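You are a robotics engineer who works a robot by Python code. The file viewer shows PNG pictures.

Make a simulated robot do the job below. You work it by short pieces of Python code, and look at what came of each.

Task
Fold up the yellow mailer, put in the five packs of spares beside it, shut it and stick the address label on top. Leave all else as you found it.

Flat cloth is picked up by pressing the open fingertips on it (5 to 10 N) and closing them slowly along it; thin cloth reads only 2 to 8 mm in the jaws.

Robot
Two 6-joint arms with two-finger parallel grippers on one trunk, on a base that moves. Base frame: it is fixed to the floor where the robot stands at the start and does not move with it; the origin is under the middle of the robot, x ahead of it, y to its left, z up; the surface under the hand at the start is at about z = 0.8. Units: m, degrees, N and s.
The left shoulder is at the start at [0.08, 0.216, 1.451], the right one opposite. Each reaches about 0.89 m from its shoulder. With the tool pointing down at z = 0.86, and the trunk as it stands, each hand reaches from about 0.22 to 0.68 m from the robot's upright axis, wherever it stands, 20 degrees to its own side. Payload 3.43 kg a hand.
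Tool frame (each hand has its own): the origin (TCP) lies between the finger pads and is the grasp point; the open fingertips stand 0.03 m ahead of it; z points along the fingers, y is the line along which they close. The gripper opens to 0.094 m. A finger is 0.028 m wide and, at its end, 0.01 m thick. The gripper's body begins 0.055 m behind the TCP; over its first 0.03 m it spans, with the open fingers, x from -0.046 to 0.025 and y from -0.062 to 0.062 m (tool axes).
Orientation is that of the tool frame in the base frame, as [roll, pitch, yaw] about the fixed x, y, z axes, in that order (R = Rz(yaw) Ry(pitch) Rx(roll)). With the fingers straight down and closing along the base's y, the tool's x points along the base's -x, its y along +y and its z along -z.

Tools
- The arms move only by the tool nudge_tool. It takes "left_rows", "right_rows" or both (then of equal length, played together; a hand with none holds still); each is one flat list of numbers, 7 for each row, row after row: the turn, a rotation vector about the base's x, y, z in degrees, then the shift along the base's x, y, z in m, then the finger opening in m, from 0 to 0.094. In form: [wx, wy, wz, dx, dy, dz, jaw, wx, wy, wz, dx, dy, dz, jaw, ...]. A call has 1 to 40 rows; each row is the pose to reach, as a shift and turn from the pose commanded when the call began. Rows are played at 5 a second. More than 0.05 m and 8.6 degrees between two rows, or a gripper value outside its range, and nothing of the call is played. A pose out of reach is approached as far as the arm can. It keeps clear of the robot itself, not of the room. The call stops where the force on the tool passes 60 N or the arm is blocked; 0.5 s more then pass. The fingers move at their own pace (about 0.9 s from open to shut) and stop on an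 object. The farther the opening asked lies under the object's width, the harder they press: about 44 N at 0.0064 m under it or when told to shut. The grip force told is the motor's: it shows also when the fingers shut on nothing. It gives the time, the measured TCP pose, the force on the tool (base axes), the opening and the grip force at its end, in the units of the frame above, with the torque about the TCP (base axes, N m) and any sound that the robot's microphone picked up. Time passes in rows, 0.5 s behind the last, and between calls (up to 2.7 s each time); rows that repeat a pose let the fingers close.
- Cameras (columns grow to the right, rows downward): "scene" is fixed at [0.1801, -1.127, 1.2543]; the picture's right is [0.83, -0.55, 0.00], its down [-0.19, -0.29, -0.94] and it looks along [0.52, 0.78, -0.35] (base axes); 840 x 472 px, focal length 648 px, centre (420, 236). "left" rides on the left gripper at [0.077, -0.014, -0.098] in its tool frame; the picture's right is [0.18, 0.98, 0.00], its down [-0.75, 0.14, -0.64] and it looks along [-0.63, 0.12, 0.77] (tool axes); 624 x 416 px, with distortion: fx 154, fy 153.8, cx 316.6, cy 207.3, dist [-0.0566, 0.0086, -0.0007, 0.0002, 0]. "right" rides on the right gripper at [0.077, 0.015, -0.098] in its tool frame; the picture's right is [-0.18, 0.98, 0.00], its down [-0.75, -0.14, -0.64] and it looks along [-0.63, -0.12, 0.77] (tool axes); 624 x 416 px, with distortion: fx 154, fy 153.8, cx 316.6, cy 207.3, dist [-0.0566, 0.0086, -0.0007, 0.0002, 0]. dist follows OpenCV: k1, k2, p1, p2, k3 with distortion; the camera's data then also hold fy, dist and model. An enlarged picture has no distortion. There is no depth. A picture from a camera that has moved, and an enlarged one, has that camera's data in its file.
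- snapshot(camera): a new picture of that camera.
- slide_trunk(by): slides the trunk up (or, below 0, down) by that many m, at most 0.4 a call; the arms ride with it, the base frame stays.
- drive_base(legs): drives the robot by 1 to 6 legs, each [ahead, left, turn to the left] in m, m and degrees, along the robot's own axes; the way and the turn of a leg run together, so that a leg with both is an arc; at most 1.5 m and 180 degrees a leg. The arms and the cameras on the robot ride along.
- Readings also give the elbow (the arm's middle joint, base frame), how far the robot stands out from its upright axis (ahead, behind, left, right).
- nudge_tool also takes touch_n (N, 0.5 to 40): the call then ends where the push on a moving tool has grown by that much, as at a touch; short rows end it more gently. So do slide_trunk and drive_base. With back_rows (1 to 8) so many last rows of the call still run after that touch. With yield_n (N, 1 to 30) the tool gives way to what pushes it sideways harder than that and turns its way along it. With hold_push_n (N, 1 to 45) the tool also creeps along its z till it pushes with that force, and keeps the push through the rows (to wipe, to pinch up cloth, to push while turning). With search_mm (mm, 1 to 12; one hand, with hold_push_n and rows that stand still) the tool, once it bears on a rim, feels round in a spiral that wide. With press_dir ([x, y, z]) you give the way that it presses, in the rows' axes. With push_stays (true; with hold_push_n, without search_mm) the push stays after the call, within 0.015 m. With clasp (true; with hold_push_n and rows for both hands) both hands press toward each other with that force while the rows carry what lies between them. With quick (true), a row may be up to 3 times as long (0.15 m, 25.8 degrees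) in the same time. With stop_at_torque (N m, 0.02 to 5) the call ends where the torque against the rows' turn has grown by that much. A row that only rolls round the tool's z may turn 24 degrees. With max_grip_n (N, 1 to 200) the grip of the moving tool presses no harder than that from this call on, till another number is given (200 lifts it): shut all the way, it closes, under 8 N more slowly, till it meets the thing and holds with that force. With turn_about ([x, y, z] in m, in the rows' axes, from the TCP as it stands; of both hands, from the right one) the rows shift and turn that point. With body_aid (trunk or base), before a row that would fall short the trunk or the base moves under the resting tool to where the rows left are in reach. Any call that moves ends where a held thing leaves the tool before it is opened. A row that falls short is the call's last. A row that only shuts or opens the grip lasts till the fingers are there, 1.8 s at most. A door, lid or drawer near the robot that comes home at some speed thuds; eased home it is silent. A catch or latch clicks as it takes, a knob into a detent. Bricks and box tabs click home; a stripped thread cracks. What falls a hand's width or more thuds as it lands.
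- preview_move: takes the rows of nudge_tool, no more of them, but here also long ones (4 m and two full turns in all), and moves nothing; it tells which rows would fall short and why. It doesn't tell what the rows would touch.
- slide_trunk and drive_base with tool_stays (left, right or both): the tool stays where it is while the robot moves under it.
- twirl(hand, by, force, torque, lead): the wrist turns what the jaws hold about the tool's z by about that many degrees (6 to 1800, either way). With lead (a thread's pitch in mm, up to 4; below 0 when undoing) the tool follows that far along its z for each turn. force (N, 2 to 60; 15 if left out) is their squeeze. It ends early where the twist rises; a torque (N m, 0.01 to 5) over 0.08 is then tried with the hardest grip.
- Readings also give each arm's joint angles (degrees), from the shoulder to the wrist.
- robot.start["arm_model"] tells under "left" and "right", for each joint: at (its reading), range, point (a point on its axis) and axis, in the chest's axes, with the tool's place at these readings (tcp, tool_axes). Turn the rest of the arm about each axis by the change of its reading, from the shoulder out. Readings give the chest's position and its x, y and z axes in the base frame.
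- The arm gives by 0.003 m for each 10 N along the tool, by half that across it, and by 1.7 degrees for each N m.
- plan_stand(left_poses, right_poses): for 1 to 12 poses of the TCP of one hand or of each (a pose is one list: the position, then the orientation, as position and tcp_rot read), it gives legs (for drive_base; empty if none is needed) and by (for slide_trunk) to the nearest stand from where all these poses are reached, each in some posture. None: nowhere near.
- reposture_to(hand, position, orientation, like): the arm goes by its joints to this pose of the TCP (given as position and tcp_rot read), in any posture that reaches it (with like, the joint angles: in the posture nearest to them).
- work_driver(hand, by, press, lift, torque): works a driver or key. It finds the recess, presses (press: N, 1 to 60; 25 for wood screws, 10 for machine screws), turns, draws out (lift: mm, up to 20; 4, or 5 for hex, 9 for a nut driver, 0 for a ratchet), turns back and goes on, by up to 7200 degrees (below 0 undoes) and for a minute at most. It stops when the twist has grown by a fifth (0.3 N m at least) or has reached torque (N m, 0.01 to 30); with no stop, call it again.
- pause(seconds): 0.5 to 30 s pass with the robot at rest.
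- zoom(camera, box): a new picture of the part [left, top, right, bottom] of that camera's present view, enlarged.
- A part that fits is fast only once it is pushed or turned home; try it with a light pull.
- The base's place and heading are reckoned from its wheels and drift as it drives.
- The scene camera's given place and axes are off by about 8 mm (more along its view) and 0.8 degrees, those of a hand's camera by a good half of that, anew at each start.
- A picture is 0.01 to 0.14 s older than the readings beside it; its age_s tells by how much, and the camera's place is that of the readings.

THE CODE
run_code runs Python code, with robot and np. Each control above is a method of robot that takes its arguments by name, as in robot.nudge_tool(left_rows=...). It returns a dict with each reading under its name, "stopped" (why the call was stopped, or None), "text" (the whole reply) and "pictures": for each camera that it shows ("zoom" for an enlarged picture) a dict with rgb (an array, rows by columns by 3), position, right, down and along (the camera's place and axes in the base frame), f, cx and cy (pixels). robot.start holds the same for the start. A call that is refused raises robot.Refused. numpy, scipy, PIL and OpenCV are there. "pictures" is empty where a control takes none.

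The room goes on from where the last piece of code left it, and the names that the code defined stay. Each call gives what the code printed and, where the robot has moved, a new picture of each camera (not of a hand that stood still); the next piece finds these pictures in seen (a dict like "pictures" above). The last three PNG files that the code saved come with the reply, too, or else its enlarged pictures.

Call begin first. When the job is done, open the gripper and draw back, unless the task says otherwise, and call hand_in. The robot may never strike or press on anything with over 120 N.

Request:
begin()

```text
The code runs in /workdir/runs/start0.
time: 0.0
left_position: [0.5442, 0.2936, 0.9858]
left_tcp_rot: [180.0, -0.1, 180.0]
left_wrist_force: [0.5, 0.2, -0.5]
left_moment: [0.0, 0.01, 0.01]
left_finger_gap: 0.094
left_gripper_force: 0.1
left_joint angles: [9.5, 19.9, 0.0, 89.0, 0.0, -108.9, -9.5]
left_elbow: [0.2365, 0.2411, 1.1226]
right_position: [0.4642, -0.1585, 0.9864]
right_tcp_rot: [-179.9, 0.1, -179.9]
right_wrist_force: [0.0, -0.3, 0.0]
right_moment: [0.0, -0.01, -0.04]
right_finger_gap: 0.0939
right_gripper_force: 0.1
right_joint angles: [-8.4, 7.3, 0.0, 106.5, 0.0, -113.7, 8.3]
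right_elbow: [0.1618, -0.2015, 1.0963]
trunk travel left (down, up): [-0.783, 0.057]
robot x, y, heading: [0.0011, 0.0027, 0.0]
stands out: [0.59, 0.332, 0.355, 0.304]
chest position: [-0.0003, -0.0004, 1.4504]
chest axes: [[1.0, 0.0, -0.0002], [0.0, 1.0, 0.0], [0.0002, 0.0, 1.0]]
at 0 s; pictures: scene, right, left
```

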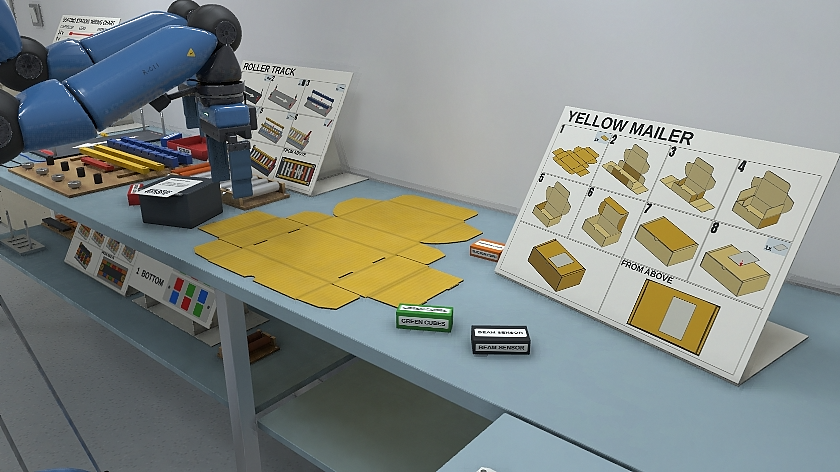

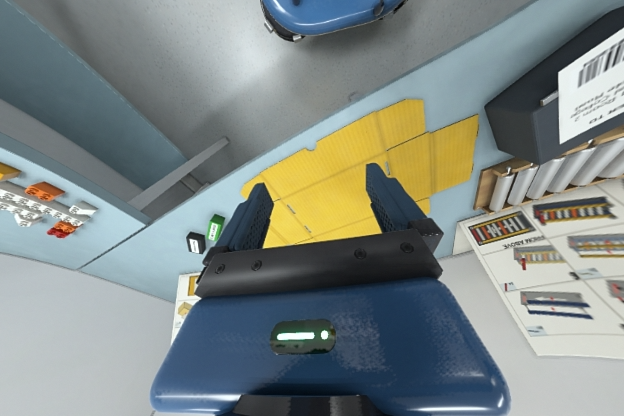

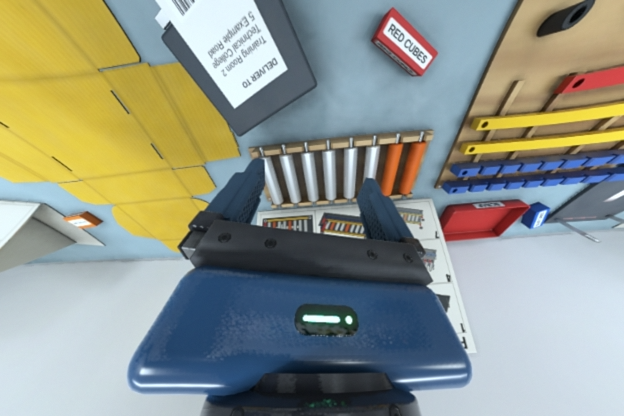

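```python
from PIL import Image
import cv2, json
def save(p,name):
    Image.fromarray(np.asarray(p['rgb']).astype(np.uint8)).save(name)
print(robot.start.keys())
print(robot.start['arm_model'])
for k,v in robot.start['pictures'].items():
    print(k,{a:b for a,b in v.items() if a!='rgb'})
z=robot.zoom(camera='scene',box=[490,90,840,390]); save(z['pictures']['zoom'],'a.png')
z=robot.zoom(camera='scene',box=[180,170,520,330]); save(z['pictures']['zoom'],'b.png')
z=robot.zoom(camera='scene',box=[100,140,300,250]); save(z['pictures']['zoom'],'c.png')
print(z['text'])
```

```text
dict_keys(['stopped', 'text', 'time', 'left_position', 'left_tcp_rot', 'left_wrist_force', 'left_moment', 'left_finger_gap', 'left_gripper_force', 'left_joint angles', 'left_elbow', 'right_position', 'right_tcp_rot', 'right_wrist_force', 'right_moment', 'right_finger_gap', 'right_gripper_force', 'right_joint angles', 'right_elbow', 'trunk travel left (down, up)', 'robot x, y, heading', 'stands out', 'chest position', 'chest axes', 'pictures', 'arm_model'])
{'left': {'at': [9.47, 19.89, 0.0, 88.97, 0.0, -108.86, -9.47], 'range': [[-107.0, 107.0], [-66.0, 124.0], [0.0, 0.0], [2.0, 147.0], [-164.0, 164.0], [-115.0, 115.0], [-172.0, 172.0]], 'point': [[0.0796, 0.2156, 0.1021], [0.0797, 0.2156, 0.0002], [0.1162, 0.2217, -0.102], [0.2357, 0.2416, -0.328], [0.3424, 0.2594, -0.3301], [0.5439, 0.293, -0.2603], [0.5439, 0.293, -0.3303]], 'axis': [[-0.0002, 0.0, 1.0], [0.1645, -0.9864, 0.0], [0.0, 0.0, 0.0], [0.1645, -0.9864, 0.0], [-0.9334, -0.1556, -0.3235], [0.1645, -0.9864, 0.0], [-0.0002, -0.0001, 1.0]], 'slides': [False, False, False, False, False, False, False], 'tcp': [0.544, 0.293, -0.4653], 'tool_axes': [[-1.0, 0.0, -0.0002], [0.0, 1.0, 0.0001], [0.0002, 0.0001, -1.0]]}, 'right': {'at': [-8.43, 7.33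, 0.0, 106.49, -0.04, -113.75, 8.32], 'range': [[-107.0, 107.0], [-66.0, 124.0], [0.0, 0.0], [2.0, 147.0], [-164.0, 164.0], [-115.0, 115.0], [-172.0, 172.0]], 'point': [[0.0796, -0.2157, 0.1021], [0.0797, -0.2157, 0.0002], [0.0934, -0.2136, -0.1076], [0.1618, -0.2035, -0.3545], [0.2686, -0.1877, -0.3473], [0.464, -0.1587, -0.2601], [0.4641, -0.1588, -0.3301]], 'axis': [[0.0002, 0.0, -1.0], [0.1466, -0.9892, 0.0], [0.0, 0.0, 0.0], [0.1466, -0.9892, 0.0], [0.9049, 0.1341, 0.4041], [0.1463, -0.9892, 0.0007], [0.0015, -0.0005, -1.0]], 'slides': [False, False, False, False, False, False, False], 'tcp': [0.4643, -0.1588, -0.4651], 'tool_axes': [[-1.0, -0.0016, -0.0015], [-0.0016, 1.0, -0.0005], [0.0015, -0.0005, -1.0]]}}
scene {'position': array([ 0.1801, -1.127 ,  1.2543]), 'right': array([ 0.8345, -0.5511,  0.    ]), 'down': array([-0.1945, -0.2945, -0.9357]), 'along': array([ 0.5156,  0.7808, -0.3529]), 'f': 648.4, 'cx': 420.0, 'cy': 236.0, 'age_s': 0.049}
right {'position': array([ 0.3862, -0.1431,  1.0831]), 'right': array([ 0.1823,  0.9832, -0.0011]), 'down': array([ 0.7532, -0.1389,  0.6429]), 'along': array([ 0.6321, -0.118 , -0.766 ]), 'f': 154.0, 'cx': 316.6, 'cy': 207.3, 'fy': 153.8, 'dist': array([-0.0566,  0.0086, -0.0007,  0.0002,  0.    ]), 'model': 'radial', 'age_s': 0.039}
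left {'position': array([0.4667, 0.279 , 1.0838]), 'right': array([-1.831e-01,  9.831e-01, -3.000e-04]), 'down': array([0.754 , 0.1407, 0.6416]), 'along': array([ 0.6308,  0.1172, -0.767 ]), 'f': 154.0, 'cx': 316.6, 'cy': 207.3, 'fy': 153.8, 'dist': array([-0.0566,  0.0086, -0.0007,  0.0002,  0.    ]), 'model': 'radial', 'age_s': 0.046}
4.20 times; it has an f, cx and cy of its own
at 0 s; pictures: a.png, b.png, c.png
```

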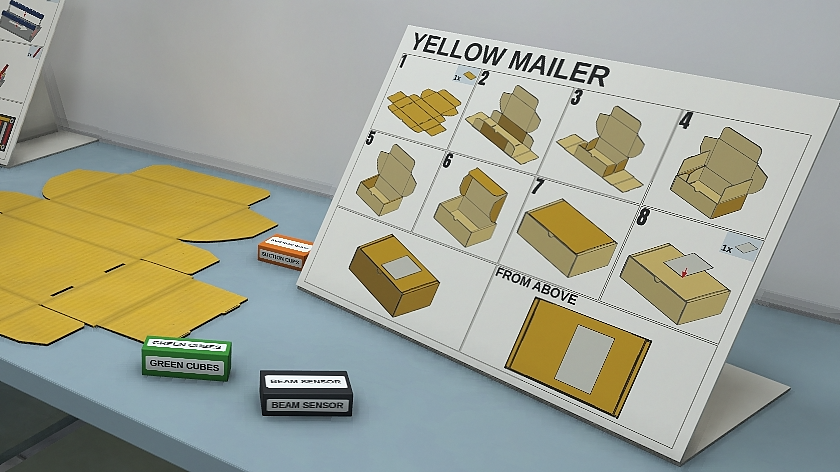

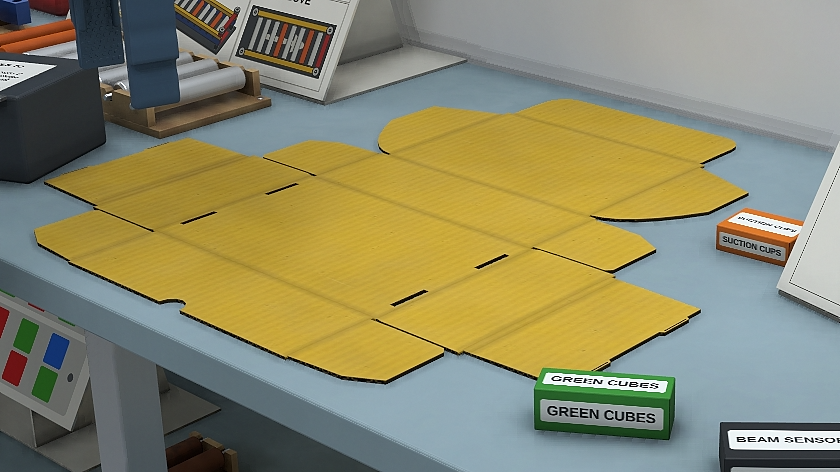

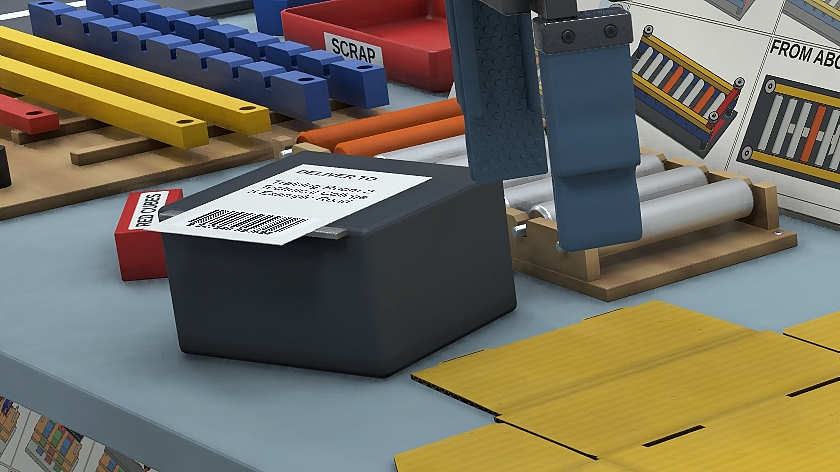

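```python
z=robot.zoom(camera='scene',box=[535,120,675,199]); save(z['pictures']['zoom'],'a.png')
z=robot.zoom(camera='scene',box=[655,140,825,236]); save(z['pictures']['zoom'],'b.png')
z=robot.zoom(camera='scene',box=[515,170,655,249]); save(z['pictures']['zoom'],'c.png')
```

```text
at 0 s; pictures: a.png, b.png, c.png
```

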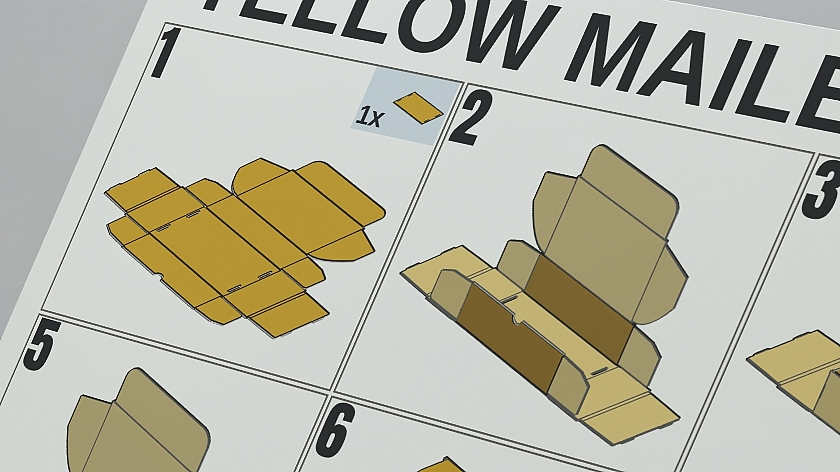

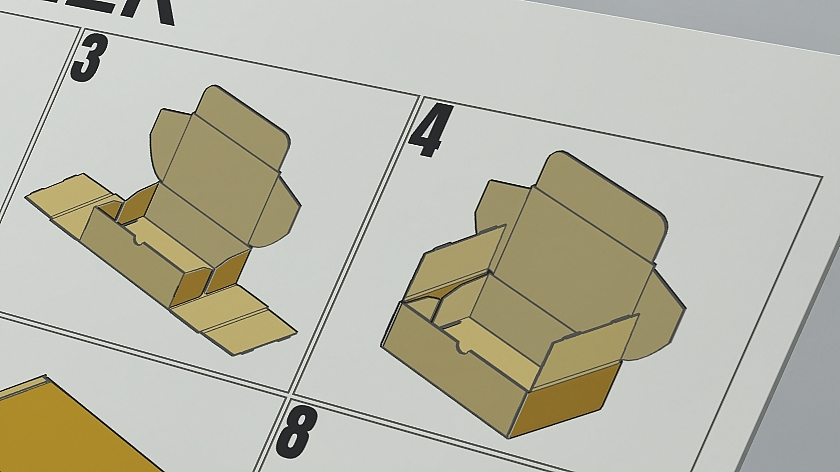

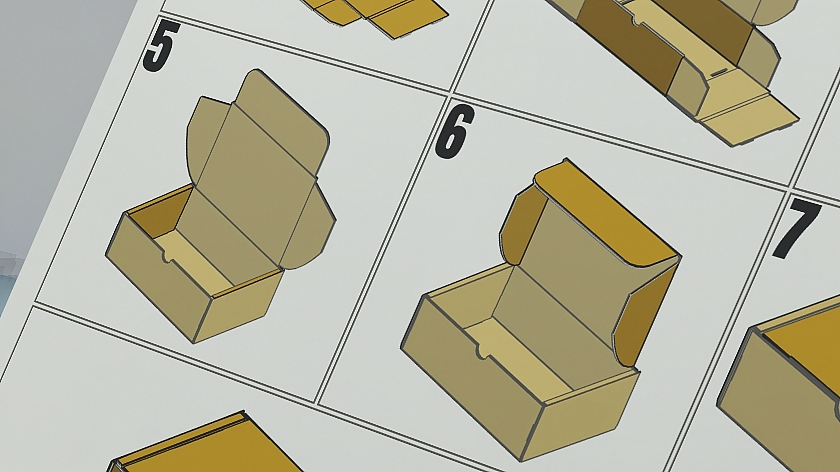

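```python
z=robot.zoom(camera='scene',box=[625,200,805,301]); save(z['pictures']['zoom'],'a.png')
z=robot.zoom(camera='scene',box=[590,255,770,360]); save(z['pictures']['zoom'],'b.png')
z=robot.zoom(camera='scene',box=[490,220,640,305]); save(z['pictures']['zoom'],'c.png')
```

```text
at 0 s; pictures: a.png, b.png, c.png
```

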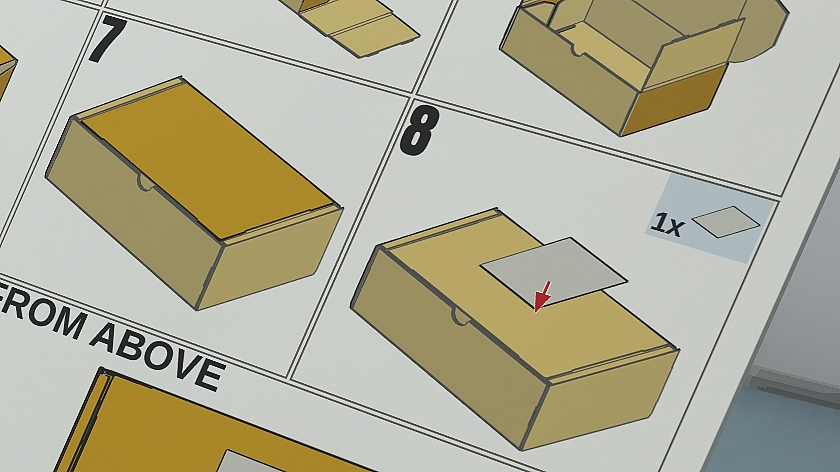

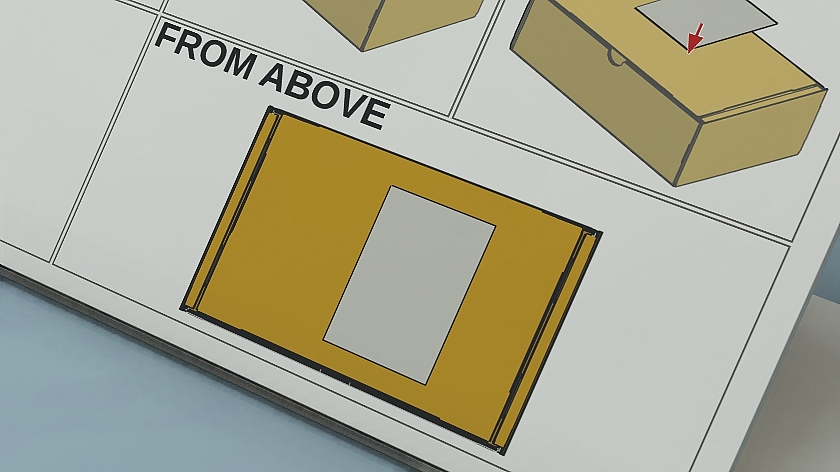

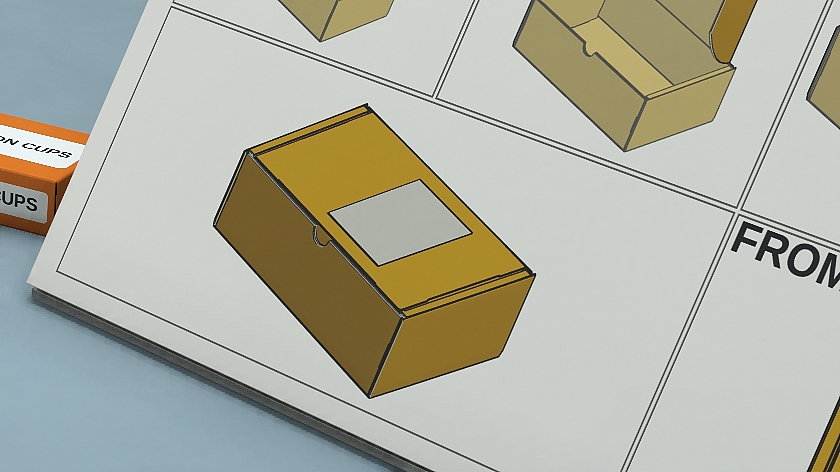

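```python
from scipy.spatial.transform import Rotation as Rot, Slerp
np.set_printoptions(precision=4,suppress=True,linewidth=150)
S={'r':robot.start}
def ray(p,u,v):
    x=(u-p['cx'])/p['f']; y=(v-p['cy'])/p.get('fy',p['f'])
    if 'dist' in p and p['dist'] is not None:
        K=np.array([[p['f'],0,p['cx']],[0,p.get('fy',p['f']),p['cy']],[0,0,1.]])
        xy=cv2.undistortPointsIter(np.array([[[u,v]]],float),K,np.array(p['dist'],float),None,None,(3,100,1e-9))[0,0]
        x,y=xy
    d=np.array(p['along'])+x*np.array(p['right'])+y*np.array(p['down'])
    return np.array(p['position']),d/np.linalg.norm(d)
def onz(p,u,v,z=0.8):
    o,d=ray(p,u,v); return o+d*(z-o[2])/d[2]
def proj(p,P):
    P=np.atleast_2d(P)-np.array(p['position'])
    X=np.stack([P@p['right'],P@p['down'],P@p['along']],1)
    x=X[:,0]/X[:,2]; y=X[:,1]/X[:,2]
    if 'dist' in p and p['dist'] is not None:
        k1,k2,p1,p2,k3=p['dist']; r2=x*x+y*y; f=1+k1*r2+k2*r2**2+k3*r2**3
        x,y=x*f+2*p1*x*y+p2*(r2+2*x*x), y*f+p1*(r2+2*y*y)+2*p2*x*y
    return np.stack([x*p['f']+p['cx'],y*p.get('fy',p['f'])+p['cy']],1)
def tri(*obs):
    A=np.zeros((3,3));b=np.zeros(3);L=[]
    for p,u,v in obs:
        o,d=ray(p,u,v);M=np.eye(3)-np.outer(d,d);A+=M;b+=M@o;L.append((o,M))
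    X=np.linalg.solve(A,b)
    return X,[round(float(np.linalg.norm(M@(X-o))),4) for o,M in L]
def ortho(p,x0,x1,y0,y1,z=0.8,res=0.001,grid=0.05):
    # up = +x, left = +y
    xs=np.arange(x1,x0,-res); ys=np.arange(y1,y0,-res)
    X,Y=np.meshgrid(xs,ys,indexing='ij')
    P=np.stack([X.ravel(),Y.ravel(),np.full(X.size,z)],1)
    uv=proj(p,P).astype(np.float32)
    bad=((P-p['position'])@p['along'])<0.01
    uv[bad]=-1
    im=cv2.remap(np.asarray(p['rgb']).astype(np.uint8),uv[:,0].reshape(X.shape),uv[:,1].reshape(X.shape),cv2.INTER_CUBIC)
    im=np.ascontiguousarray(im)
    if grid:
        for gx in np.arange(np.ceil(x0/grid)*grid,x1,grid):
            r=int(round((x1-gx)/res)); cv2.line(im,(0,r),(8,r),(255,0,0),1); cv2.putText(im,'%.2f'%gx,(10,r+4),0,0.4,(255,0,0),1)
            for gy in np.arange(np.ceil(y0/grid)*grid,y1,grid):
                c=int(round((y1-gy)/res)); cv2.circle(im,(c,r),1,(255,0,0),-1)
        for gy in np.arange(np.ceil(y0/grid)*grid,y1,grid):
            c=int(round((y1-gy)/res)); cv2.putText(im,'%.2f'%gy,(c-16,12),0,0.4,(255,0,0),1)
    return im
def sv(im,name): Image.fromarray(im).save(name)
sc=robot.start['pictures']['scene']
sv(ortho(sc,0.25,0.95,-0.75,0.4),'a.png')
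sv(ortho(robot.start['pictures']['right'],0.25,0.95,-0.75,0.4),'b.png')
sv(ortho(robot.start['pictures']['left'],0.25,0.95,-0.35,0.8),'c.png')
```

```text
at 0 s; pictures: a.png, b.png, c.png
```

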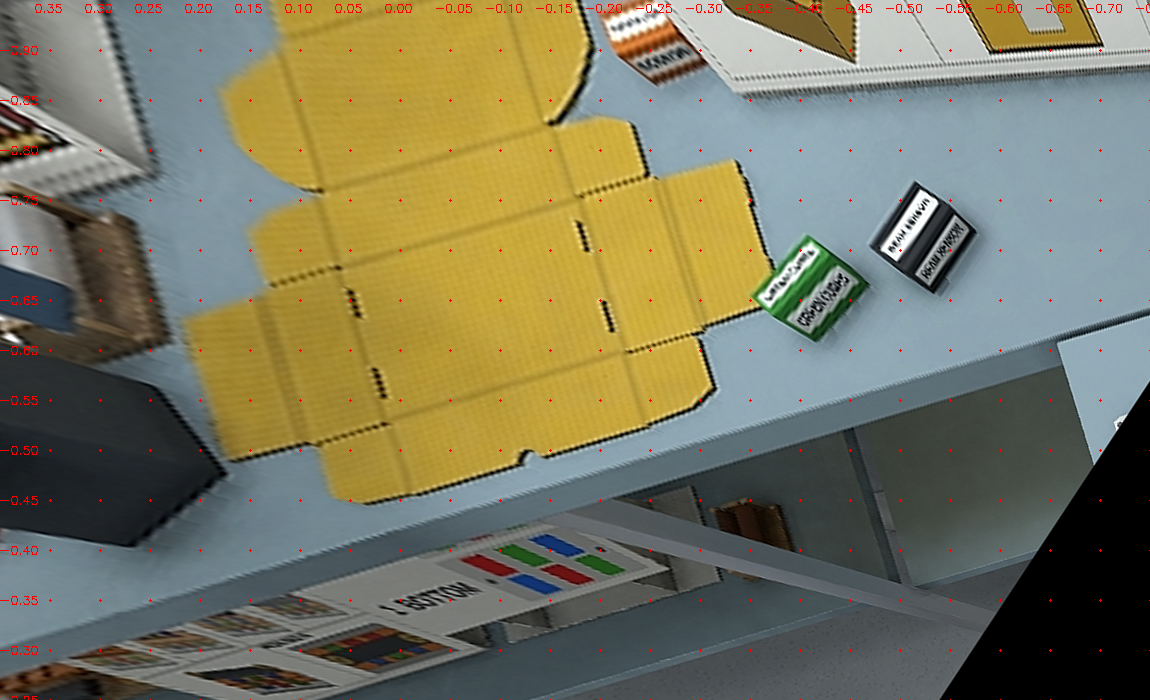

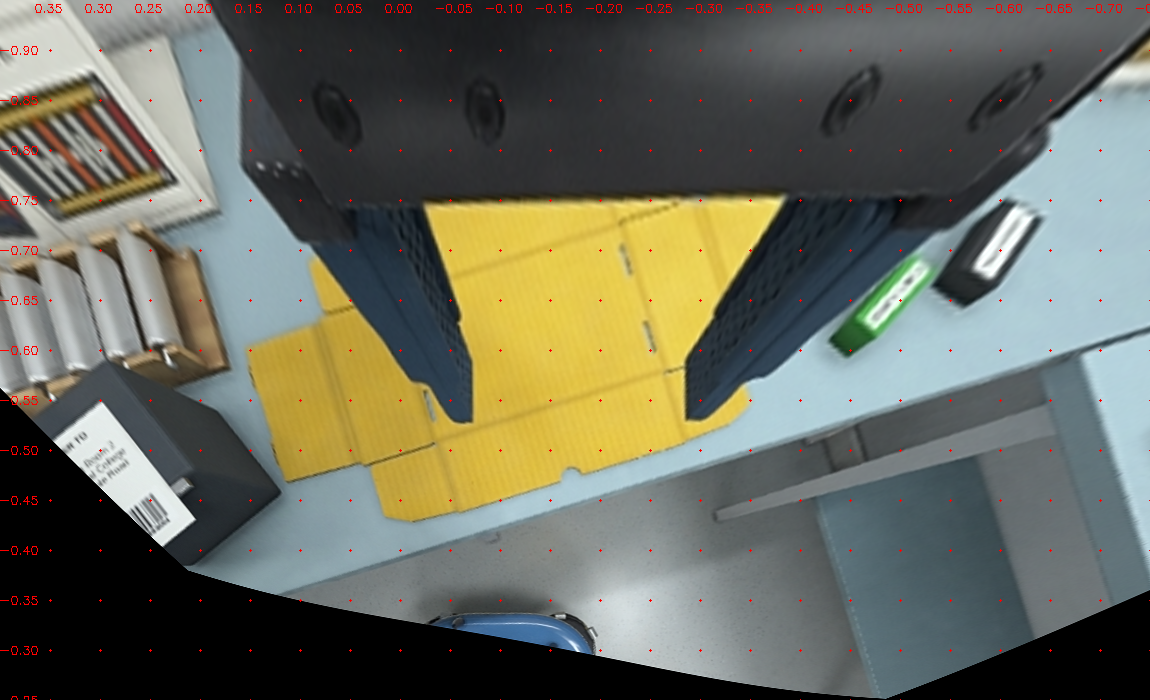

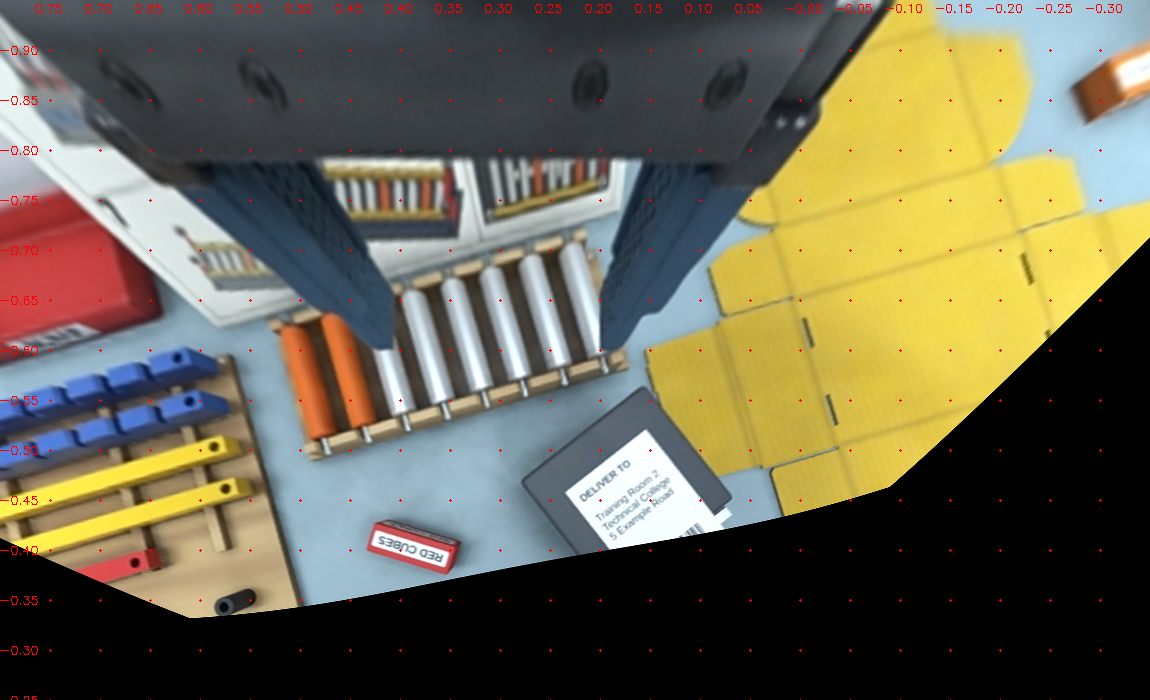

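```python
def RR(rpy): return Rot.from_euler('xyz',rpy,degrees=True)
def meas(h):
    r=S['r']; return np.array(r[h+'_position'],float),RR(r[h+'_tcp_rot'])
CMD={h:[*meas(h),0.094] for h in('left','right')}
def sync(h=None):
    for k in ([h] if h else ('left','right')):
        p,R=meas(k); CMD[k][0]=p; CMD[k][1]=R
def brief(r,hs=('left','right')):
    for h in hs:
        print(' ',h[0].upper(),np.round(r[h+'_position'],4),np.round(r[h+'_tcp_rot'],1),'F',r[h+'_wrist_force'],'M',r[h+'_moment'],'gap',r[h+'_finger_gap'],'g',r[h+'_gripper_force'])
    ex=[l for l in r['text'].split('\n') if not any(l.startswith(k) for k in('left_','right_','time','trunk travel','robot x','stands out','chest '))]
    if r['stopped']: print('  STOPPED',r['stopped'])
    if ex: print('  ',' | '.join(ex))
z=robot.zoom(camera='scene',box=[0,90,260,236]); save(z['pictures']['zoom'],'a.png')
z=robot.zoom(camera='left',box=[420,120,624,256]); save(z['pictures']['zoom'],'b.png')
z=robot.zoom(camera='right',box=[0,130,260,303]); save(z['pictures']['zoom'],'c.png')
```

```text
at 0 s; pictures: a.png, b.png, c.png
```

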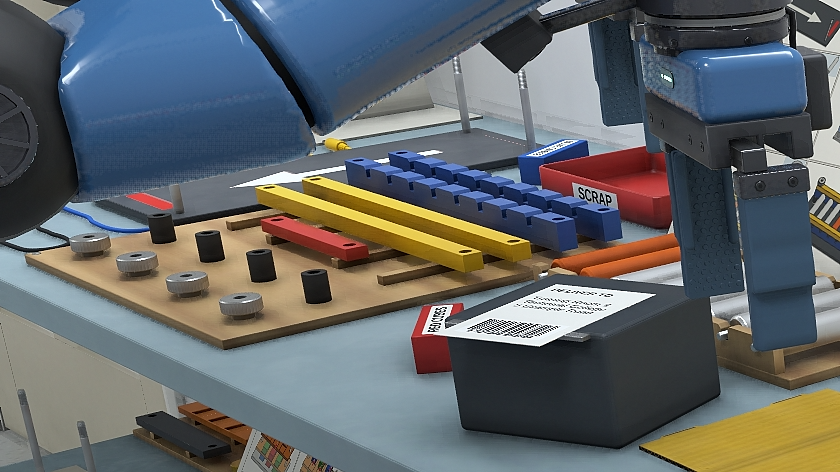

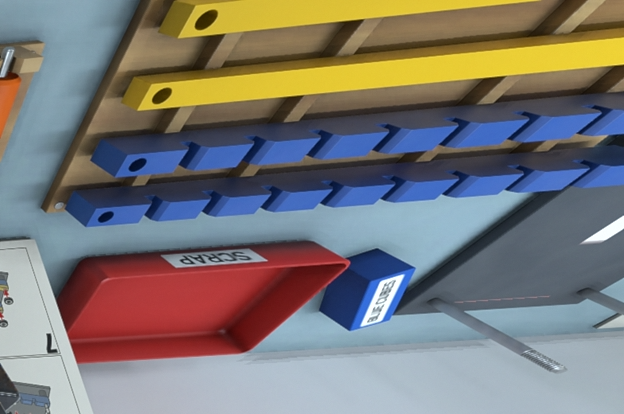

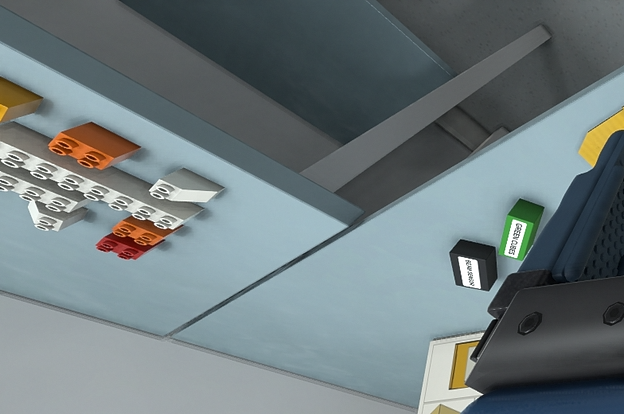

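```python
AM=robot.start['arm_model']
def chest(r=None):
    r=r or S['r']; return np.array(r['chest position']),np.array(r['chest axes']).T
def fk(h,q,ch=None):
    m=AM[h]; R=np.eye(3); t=np.zeros(3); pts=[]; axs=[]
    for i in range(7):
        a=np.array(m['axis'][i]); p=np.array(m['point'][i])
        pts.append(R@p+t); axs.append(R@a)
        if np.linalg.norm(a)<0.5: continue
        Ri=Rot.from_rotvec(a/np.linalg.norm(a)*np.radians(q[i]-m['at'][i])).as_matrix()
        t=t+R@(p-Ri@p); R=R@Ri
    P=R@np.array(m['tcp'])+t; Rt=R@np.array(m['tool_axes']).T
    c,C=ch or chest()
    return C@P+c,C@Rt,np.array(pts)@C.T+c,np.array(axs)@C.T
def ik(h,P,R,q0=None,ch=None,n=80):
    q=np.array(S['r'][h+'_joint angles'] if q0 is None else q0,float); lim=np.array(AM[h]['range'])
    for it in range(n):
        p,Rm,pts,axs=fk(h,q,ch)
        e=np.r_[P-p,0.3*(R*Rot.from_matrix(Rm).inv()).as_rotvec()]
        if np.linalg.norm(e)<2e-4: break
        J=np.vstack([np.cross(axs,p-pts).T,0.3*axs.T])
        dq=np.degrees(J.T@np.linalg.solve(J@J.T+1e-4*np.eye(6),e))
        m=np.abs(dq).max()
        if m>12: dq*=12/m
        q=np.clip(q+dq,lim[:,0],lim[:,1])
    return q,np.linalg.norm(e),pts
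for h in('left','right'):
    p,R,pts,_=fk(h,S['r'][h+'_joint angles']); print(p,meas(h)[0],Rot.from_matrix(R).as_euler('xyz',degrees=True))
def upd(r,show=True,hs=('left','right')):
    S['r']=r
    if show: brief(r,hs)
    return r
r=robot.drive_base(legs=[[0.07,-0.29,0],[0,0,16]]); upd(r); sync(); print(r['robot x, y, heading'],r['stands out'])
```

```text
[0.5436 0.2928 0.9852] [0.5442 0.2936 0.9858] [179.9943  -0.     180.    ]
[ 0.4639 -0.1593  0.9851] [ 0.4642 -0.1585  0.9864] [ 179.9882    0.0988 -179.9022]
  L [0.5148 0.1487 0.9859] [-179.9    0.1 -164.1] F [1.0, -0.5, -0.3] M [0.02, 0.0, 0.0] gap 0.094 g 0.1
  R [ 0.5633 -0.3065  0.9844] [-179.9    0.  -163.9] F [0.6, 0.1, -0.8] M [0.02, 0.01, 0.03] gap 0.0939 g 0.1
[0.0733, -0.2801, 15.7] [0.591, 0.358, 0.364, 0.358]
at 3 s; pictures: scene, right, left
```

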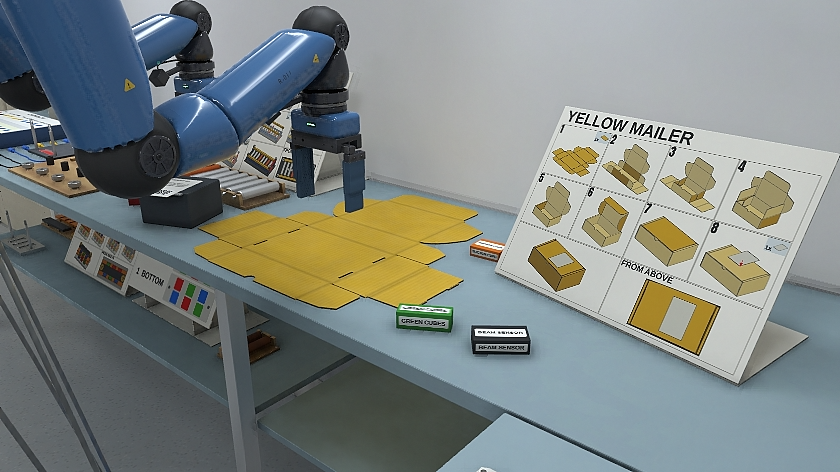

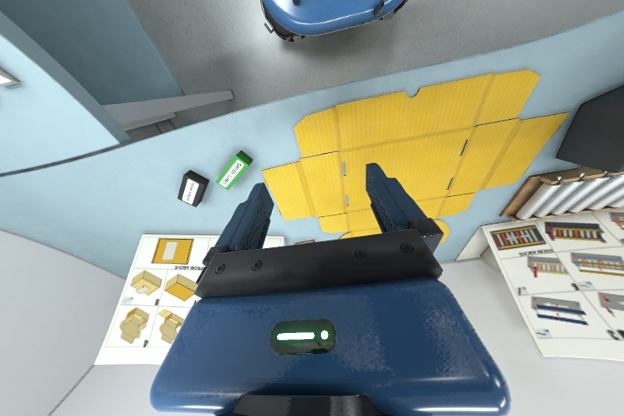

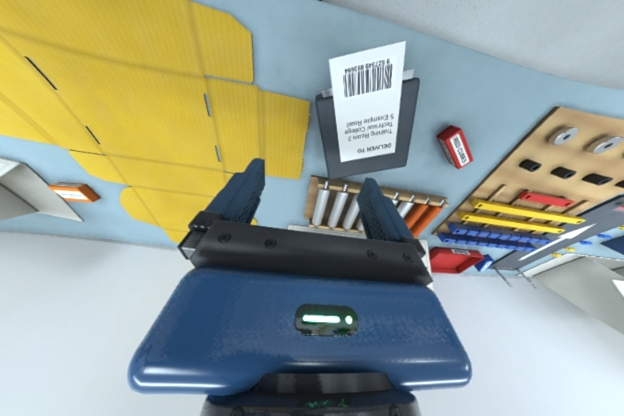

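```python
PSI=16.0; RT=Rot.from_euler('z',PSI,degrees=True); OT=np.array([0.0733,-0.2801,0.])
def toT(p): return RT.inv().apply(np.array(p,float)-OT)
def frT(p): return RT.apply(np.array(p,float))+OT
def vT(v): return RT.inv().apply(np.array(v,float))
def vB(v): return RT.apply(np.array(v,float))
def picT(p):
    q=dict(p); q['position']=toT(p['position'])
    for k in('right','down','along'): q[k]=vT(p[k])
    return q
def meas(h):
    r=S['r']; return toT(r[h+'_position']),RT.inv()*RR(r[h+'_tcp_rot'])
def force(h): return vT(S['r'][h+'_wrist_force'])
def chest(r=None):
    r=r or S['r']; return toT(r['chest position']),RT.inv().as_matrix()@np.array(r['chest axes']).T
def brief(r,hs=('left','right')):
    for h in hs:
        p,R=meas(h); M=R.as_matrix()
        print(' ',h[0].upper(),np.round(p,4),'z',np.round(M[:,2],2),'x',np.round(M[:,0],2),'F',np.round(force(h),1),'M',np.round(vT(r[h+'_moment']),2),'gap',r[h+'_finger_gap'],'g',r[h+'_gripper_force'])
    ex=[l for l in r['text'].split('\n') if not any(l.startswith(k) for k in('left_','right_','time','trunk travel','robot x','stands out','chest ','at '))]
    if r['stopped']: print('  STOPPED',r['stopped'])
    if ex: print('  ',' | '.join(ex))
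sync()
DOWN=Rot.from_matrix(np.diag([-1.,1,-1]))
def rx(a): return Rot.from_euler('x',a,degrees=True)
def ry(a): return Rot.from_euler('y',a,degrees=True)
def rz(a): return Rot.from_euler('z',a,degrees=True)
def ori(yaw=0,fwd=0,left=0):
    # fingers down, yawed; then tilted so they point ahead (fwd) and to the left (left)
    return rx(left)*ry(-fwd)*rz(yaw)*DOWN
def axes(z,x):
    z=np.array(z,float); z/=np.linalg.norm(z); x=np.array(x,float); x=x-z*(x@z); x/=np.linalg.norm(x)
    return Rot.from_matrix(np.stack([x,np.cross(z,x),z],1))
def base_cmd(h):
    if np.linalg.norm(force(h))<3.0 and not S.get('keep_'+h): 
        p,R=meas(h); CMD[h][0]=p; CMD[h][1]=R
    return CMD[h]
def norm_wps(h,wps):
    p,R,j=base_cmd(h); out=[]
    for w in wps:
        w=list(w)+[None]*(3-len(w))
        p=p if w[0] is None else np.array(w[0],float); R=R if w[1] is None else w[1]; j=j if w[2] is None else w[2]
        out.append((p,R,j))
    return out
def seglen(a,b,lin,ang):
    return max(1,int(np.ceil(np.linalg.norm(b[0]-a[0])/lin-1e-6)),int(np.ceil(np.degrees((b[1]*a[1].inv()).magnitude())/ang-1e-6)))
def interp(a,b,n):
    rv=(b[1]*a[1].inv()).as_rotvec()
    return [(a[0]+(b[0]-a[0])*k/n,Rot.from_rotvec(rv*k/n)*a[1],b[2]) for k in range(1,n+1)]
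def rows_of(h,path):
    p0,R0,_=CMD[h]; out=[]
    for p,R,j in path:
        out+=list(vB((R*R0.inv()).as_rotvec(degrees=True)))+list(vB(p-p0))+[float(j)]
    return [float(x) for x in out]
def plan(L=None,R=None,lin=0.03,ang=7.5,hold=0):
    W={h:norm_wps(h,w) for h,w in(('left',L),('right',R)) if w is not None}
    n=max(len(w) for w in W.values()); paths={h:[] for h in W}; cur={h:tuple(CMD[h]) for h in W}
    for i in range(n):
        tg={h:W[h][min(i,len(W[h])-1)] for h in W}
        m=max(seglen(cur[h],tg[h],lin,ang) for h in W)
        for h in W: paths[h]+=interp(cur[h],tg[h],m); cur[h]=tg[h]
    for h in W: paths[h]+=[paths[h][-1]]*hold
    return paths
def check(paths,verbose=True):
    ok=True
    for h,path in paths.items():
        q=np.array(S['r'][h+'_joint angles'],float); worst=0; mj=0; zmin=9
        for i,(p,R,j) in enumerate(path):
            q2,e,pts=ik(h,p,R,q); mj=max(mj,np.abs(q2-q).max()); q=q2; zmin=min(zmin,pts[3][2])
            if e>worst: worst=e; wi=i; wq=q.copy()
        if worst>0.003 or mj>35:
            ok=False; print('  IK',h,'worst',round(worst,4),'row',wi,'/',len(path),np.round(wq),'maxstep',round(mj))
        elif verbose: print('  ik',h,np.round(q),'elbow',np.round(pts[3],2),'wrist',np.round(pts[5],2),'min elbow z',round(zmin,2))
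    return ok
def go(L=None,R=None,lin=0.03,ang=7.5,hold=0,show=True,chk=True,**kw):
    paths=plan(L,R,lin,ang,hold)
    if chk and not check(paths,False): raise RuntimeError('ik check failed')
    n=len(next(iter(paths.values())))
    for s in range(0,n,40):
        args={h+'_rows':rows_of(h,paths[h][s:s+40]) for h in paths}
        r=robot.nudge_tool(**args,**kw); S['r']=r
        for h in paths:
            last=paths[h][s:s+40][-1]; CMD[h]=[last[0],last[1],last[2]]
        if r['stopped'] or 'hold_push_n' in kw or 'yield_n' in kw:
            for h in paths:
                p,Rm=meas(h); f=force(h); z=Rm.as_matrix()[:,2]; fz=f@z
                CMD[h][0]=p-0.0003*fz*z-0.00015*(f-fz*z); CMD[h][1]=Rm
            if r['stopped']: break
    if show: brief(r,tuple(paths))
    return r
def snap(c): return picT(robot.snapshot(camera=c)['pictures'][c])
def zoom(c,box,name=None):
    z=robot.zoom(camera=c,box=[int(b) for b in box])['pictures']['zoom']
    if name: save(z,name)
    return picT(z)
def trunk(by,**kw):
    r=robot.slide_trunk(by=by,**kw); upd(r); sync(); print('  travel',r['trunk travel left (down, up)'],'chest',chest()[0]); return r
print(meas('left')[0],meas('right')[0],chest())
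trunk(0.05)
go(L=[([0.56,0.30,1.08],ori(0,10))],R=[([0.60,-0.02,1.10],ori(0,10))])
pr=snap('right'); pl=snap('left')
sv(ortho(pr,0.3,1.05,-0.55,0.55),'a.png');sv(ortho(pl,0.3,1.05,-0.35,0.85),'b.png')
```

```text
[0.5426 0.2905 0.9859] [ 0.4637 -0.1604  0.9844] (array([-0.0015, -0.0017,  1.4503]), array([[ 1.    ,  0.001 ,  0.0004],
       [-0.001 ,  1.    , -0.0009],
       [-0.0004,  0.0009,  1.    ]]))
  L [0.543  0.2916 1.0339] z [ 0. -0. -1.] x [-1.  0. -0.] F [ 0.2 -0.4  0.4] M [ 0.01 -0.    0.01] gap 0.094 g 0.1
  R [ 0.4618 -0.1596  1.0339] z [ 0. -0. -1.] x [-1. -0. -0.] F [-0.2  1.6  0.2] M [-0.    0.03  0.05] gap 0.0939 g 0.0
  travel [-0.833, 0.007] chest [-0.0017 -0.0002  1.5003]
  L [0.559  0.3002 1.0816] z [ 0.17  0.   -0.99] x [-0.99  0.   -0.17] F [-0.8 -0.2  1.1] M [-0.02  0.01  0.  ] gap 0.094 g 0.0
  R [ 0.601  -0.0187  1.1018] z [ 0.17 -0.   -0.99] x [-0.99  0.   -0.17] F [ 0.3 -0.5 -0.2] M [-0.02  0.02  0.  ] gap 0.0939 g 0.1
   left joints allow a turn about the tool's z of: [160.0, -180.0] | right joints allow a turn about the tool's z of: [150.0, -190.0]
at 6 s; pictures: scene, right, left, a.png, b.png
```

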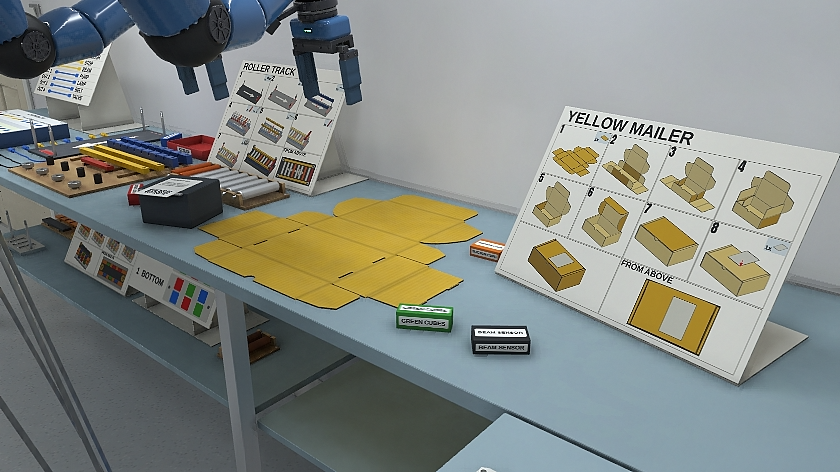

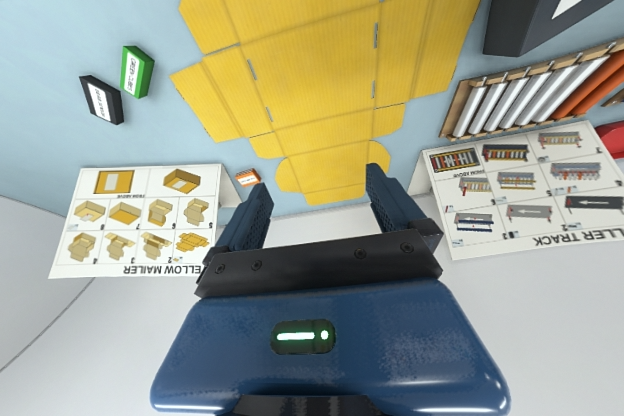

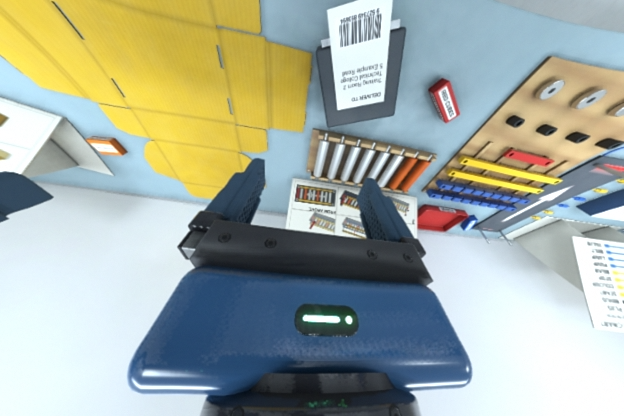

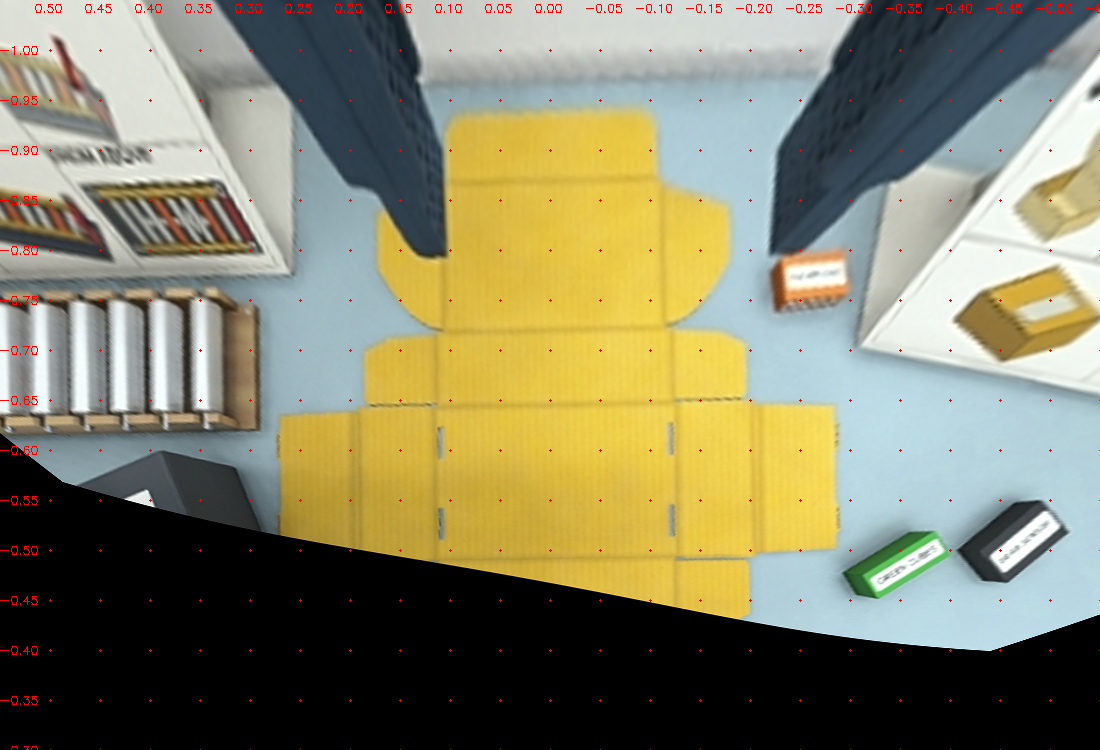

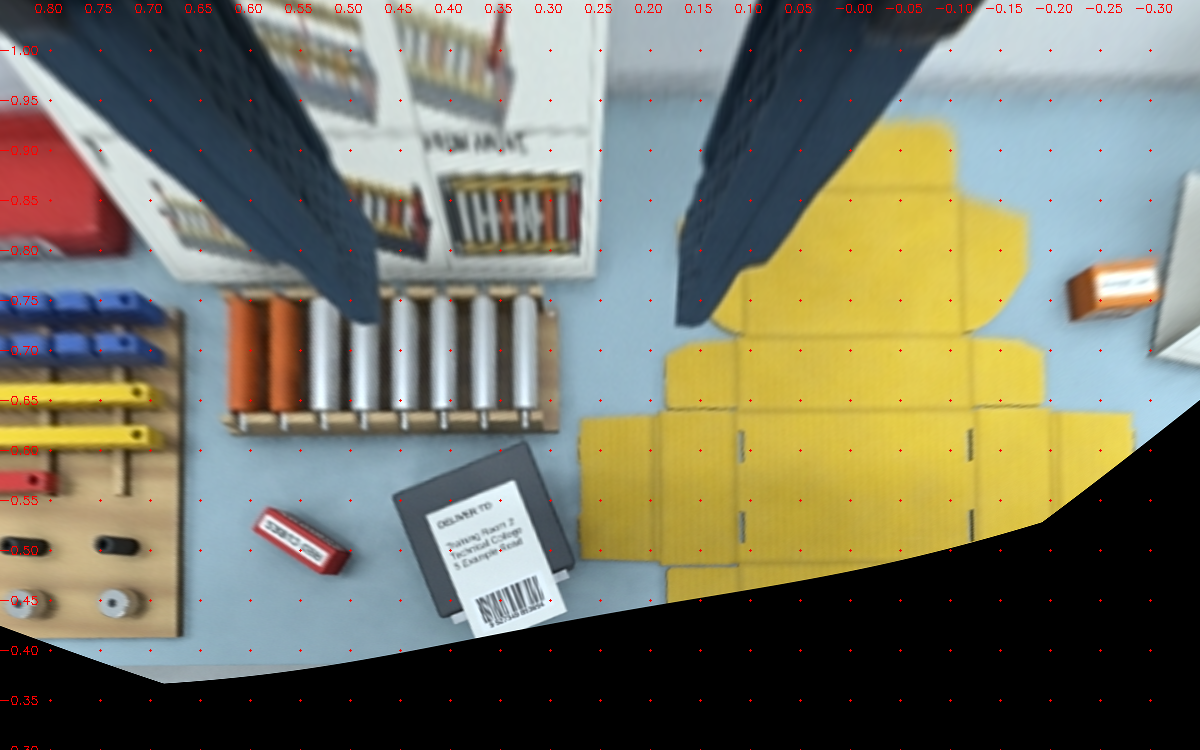

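```python
z1=zoom('right',[215,60,425,200]); 
sv(ortho(z1,0.60,0.98,-0.22,0.22,z=0.803,res=0.0005),'a.png')
go(R=[([0.50,-0.01,1.02],ori(0,0))])
z2=zoom('right',[150,0,480,220]); z3=zoom('right',[130,20,340,160]); 
sv(ortho(z2,0.36,0.74,-0.32,0.32,z=0.803,res=0.0005),'b.png')
sv(ortho(z3,0.38,0.68,-0.32,0.0,z=0.803,res=0.0004),'c.png')
```

```text
R [ 0.4996 -0.0109  1.0198] z [ 0.01 -0.01 -1.  ] x [-1.   -0.   -0.01] F [-0.3  0.1 -0.8] M [ 0.   -0.03  0.01] gap 0.0939 g 0.1
   right joints allow a turn about the tool's z of: [140.0, -190.0]
at 8 s; pictures: scene, right, a.png, b.png, c.png
```

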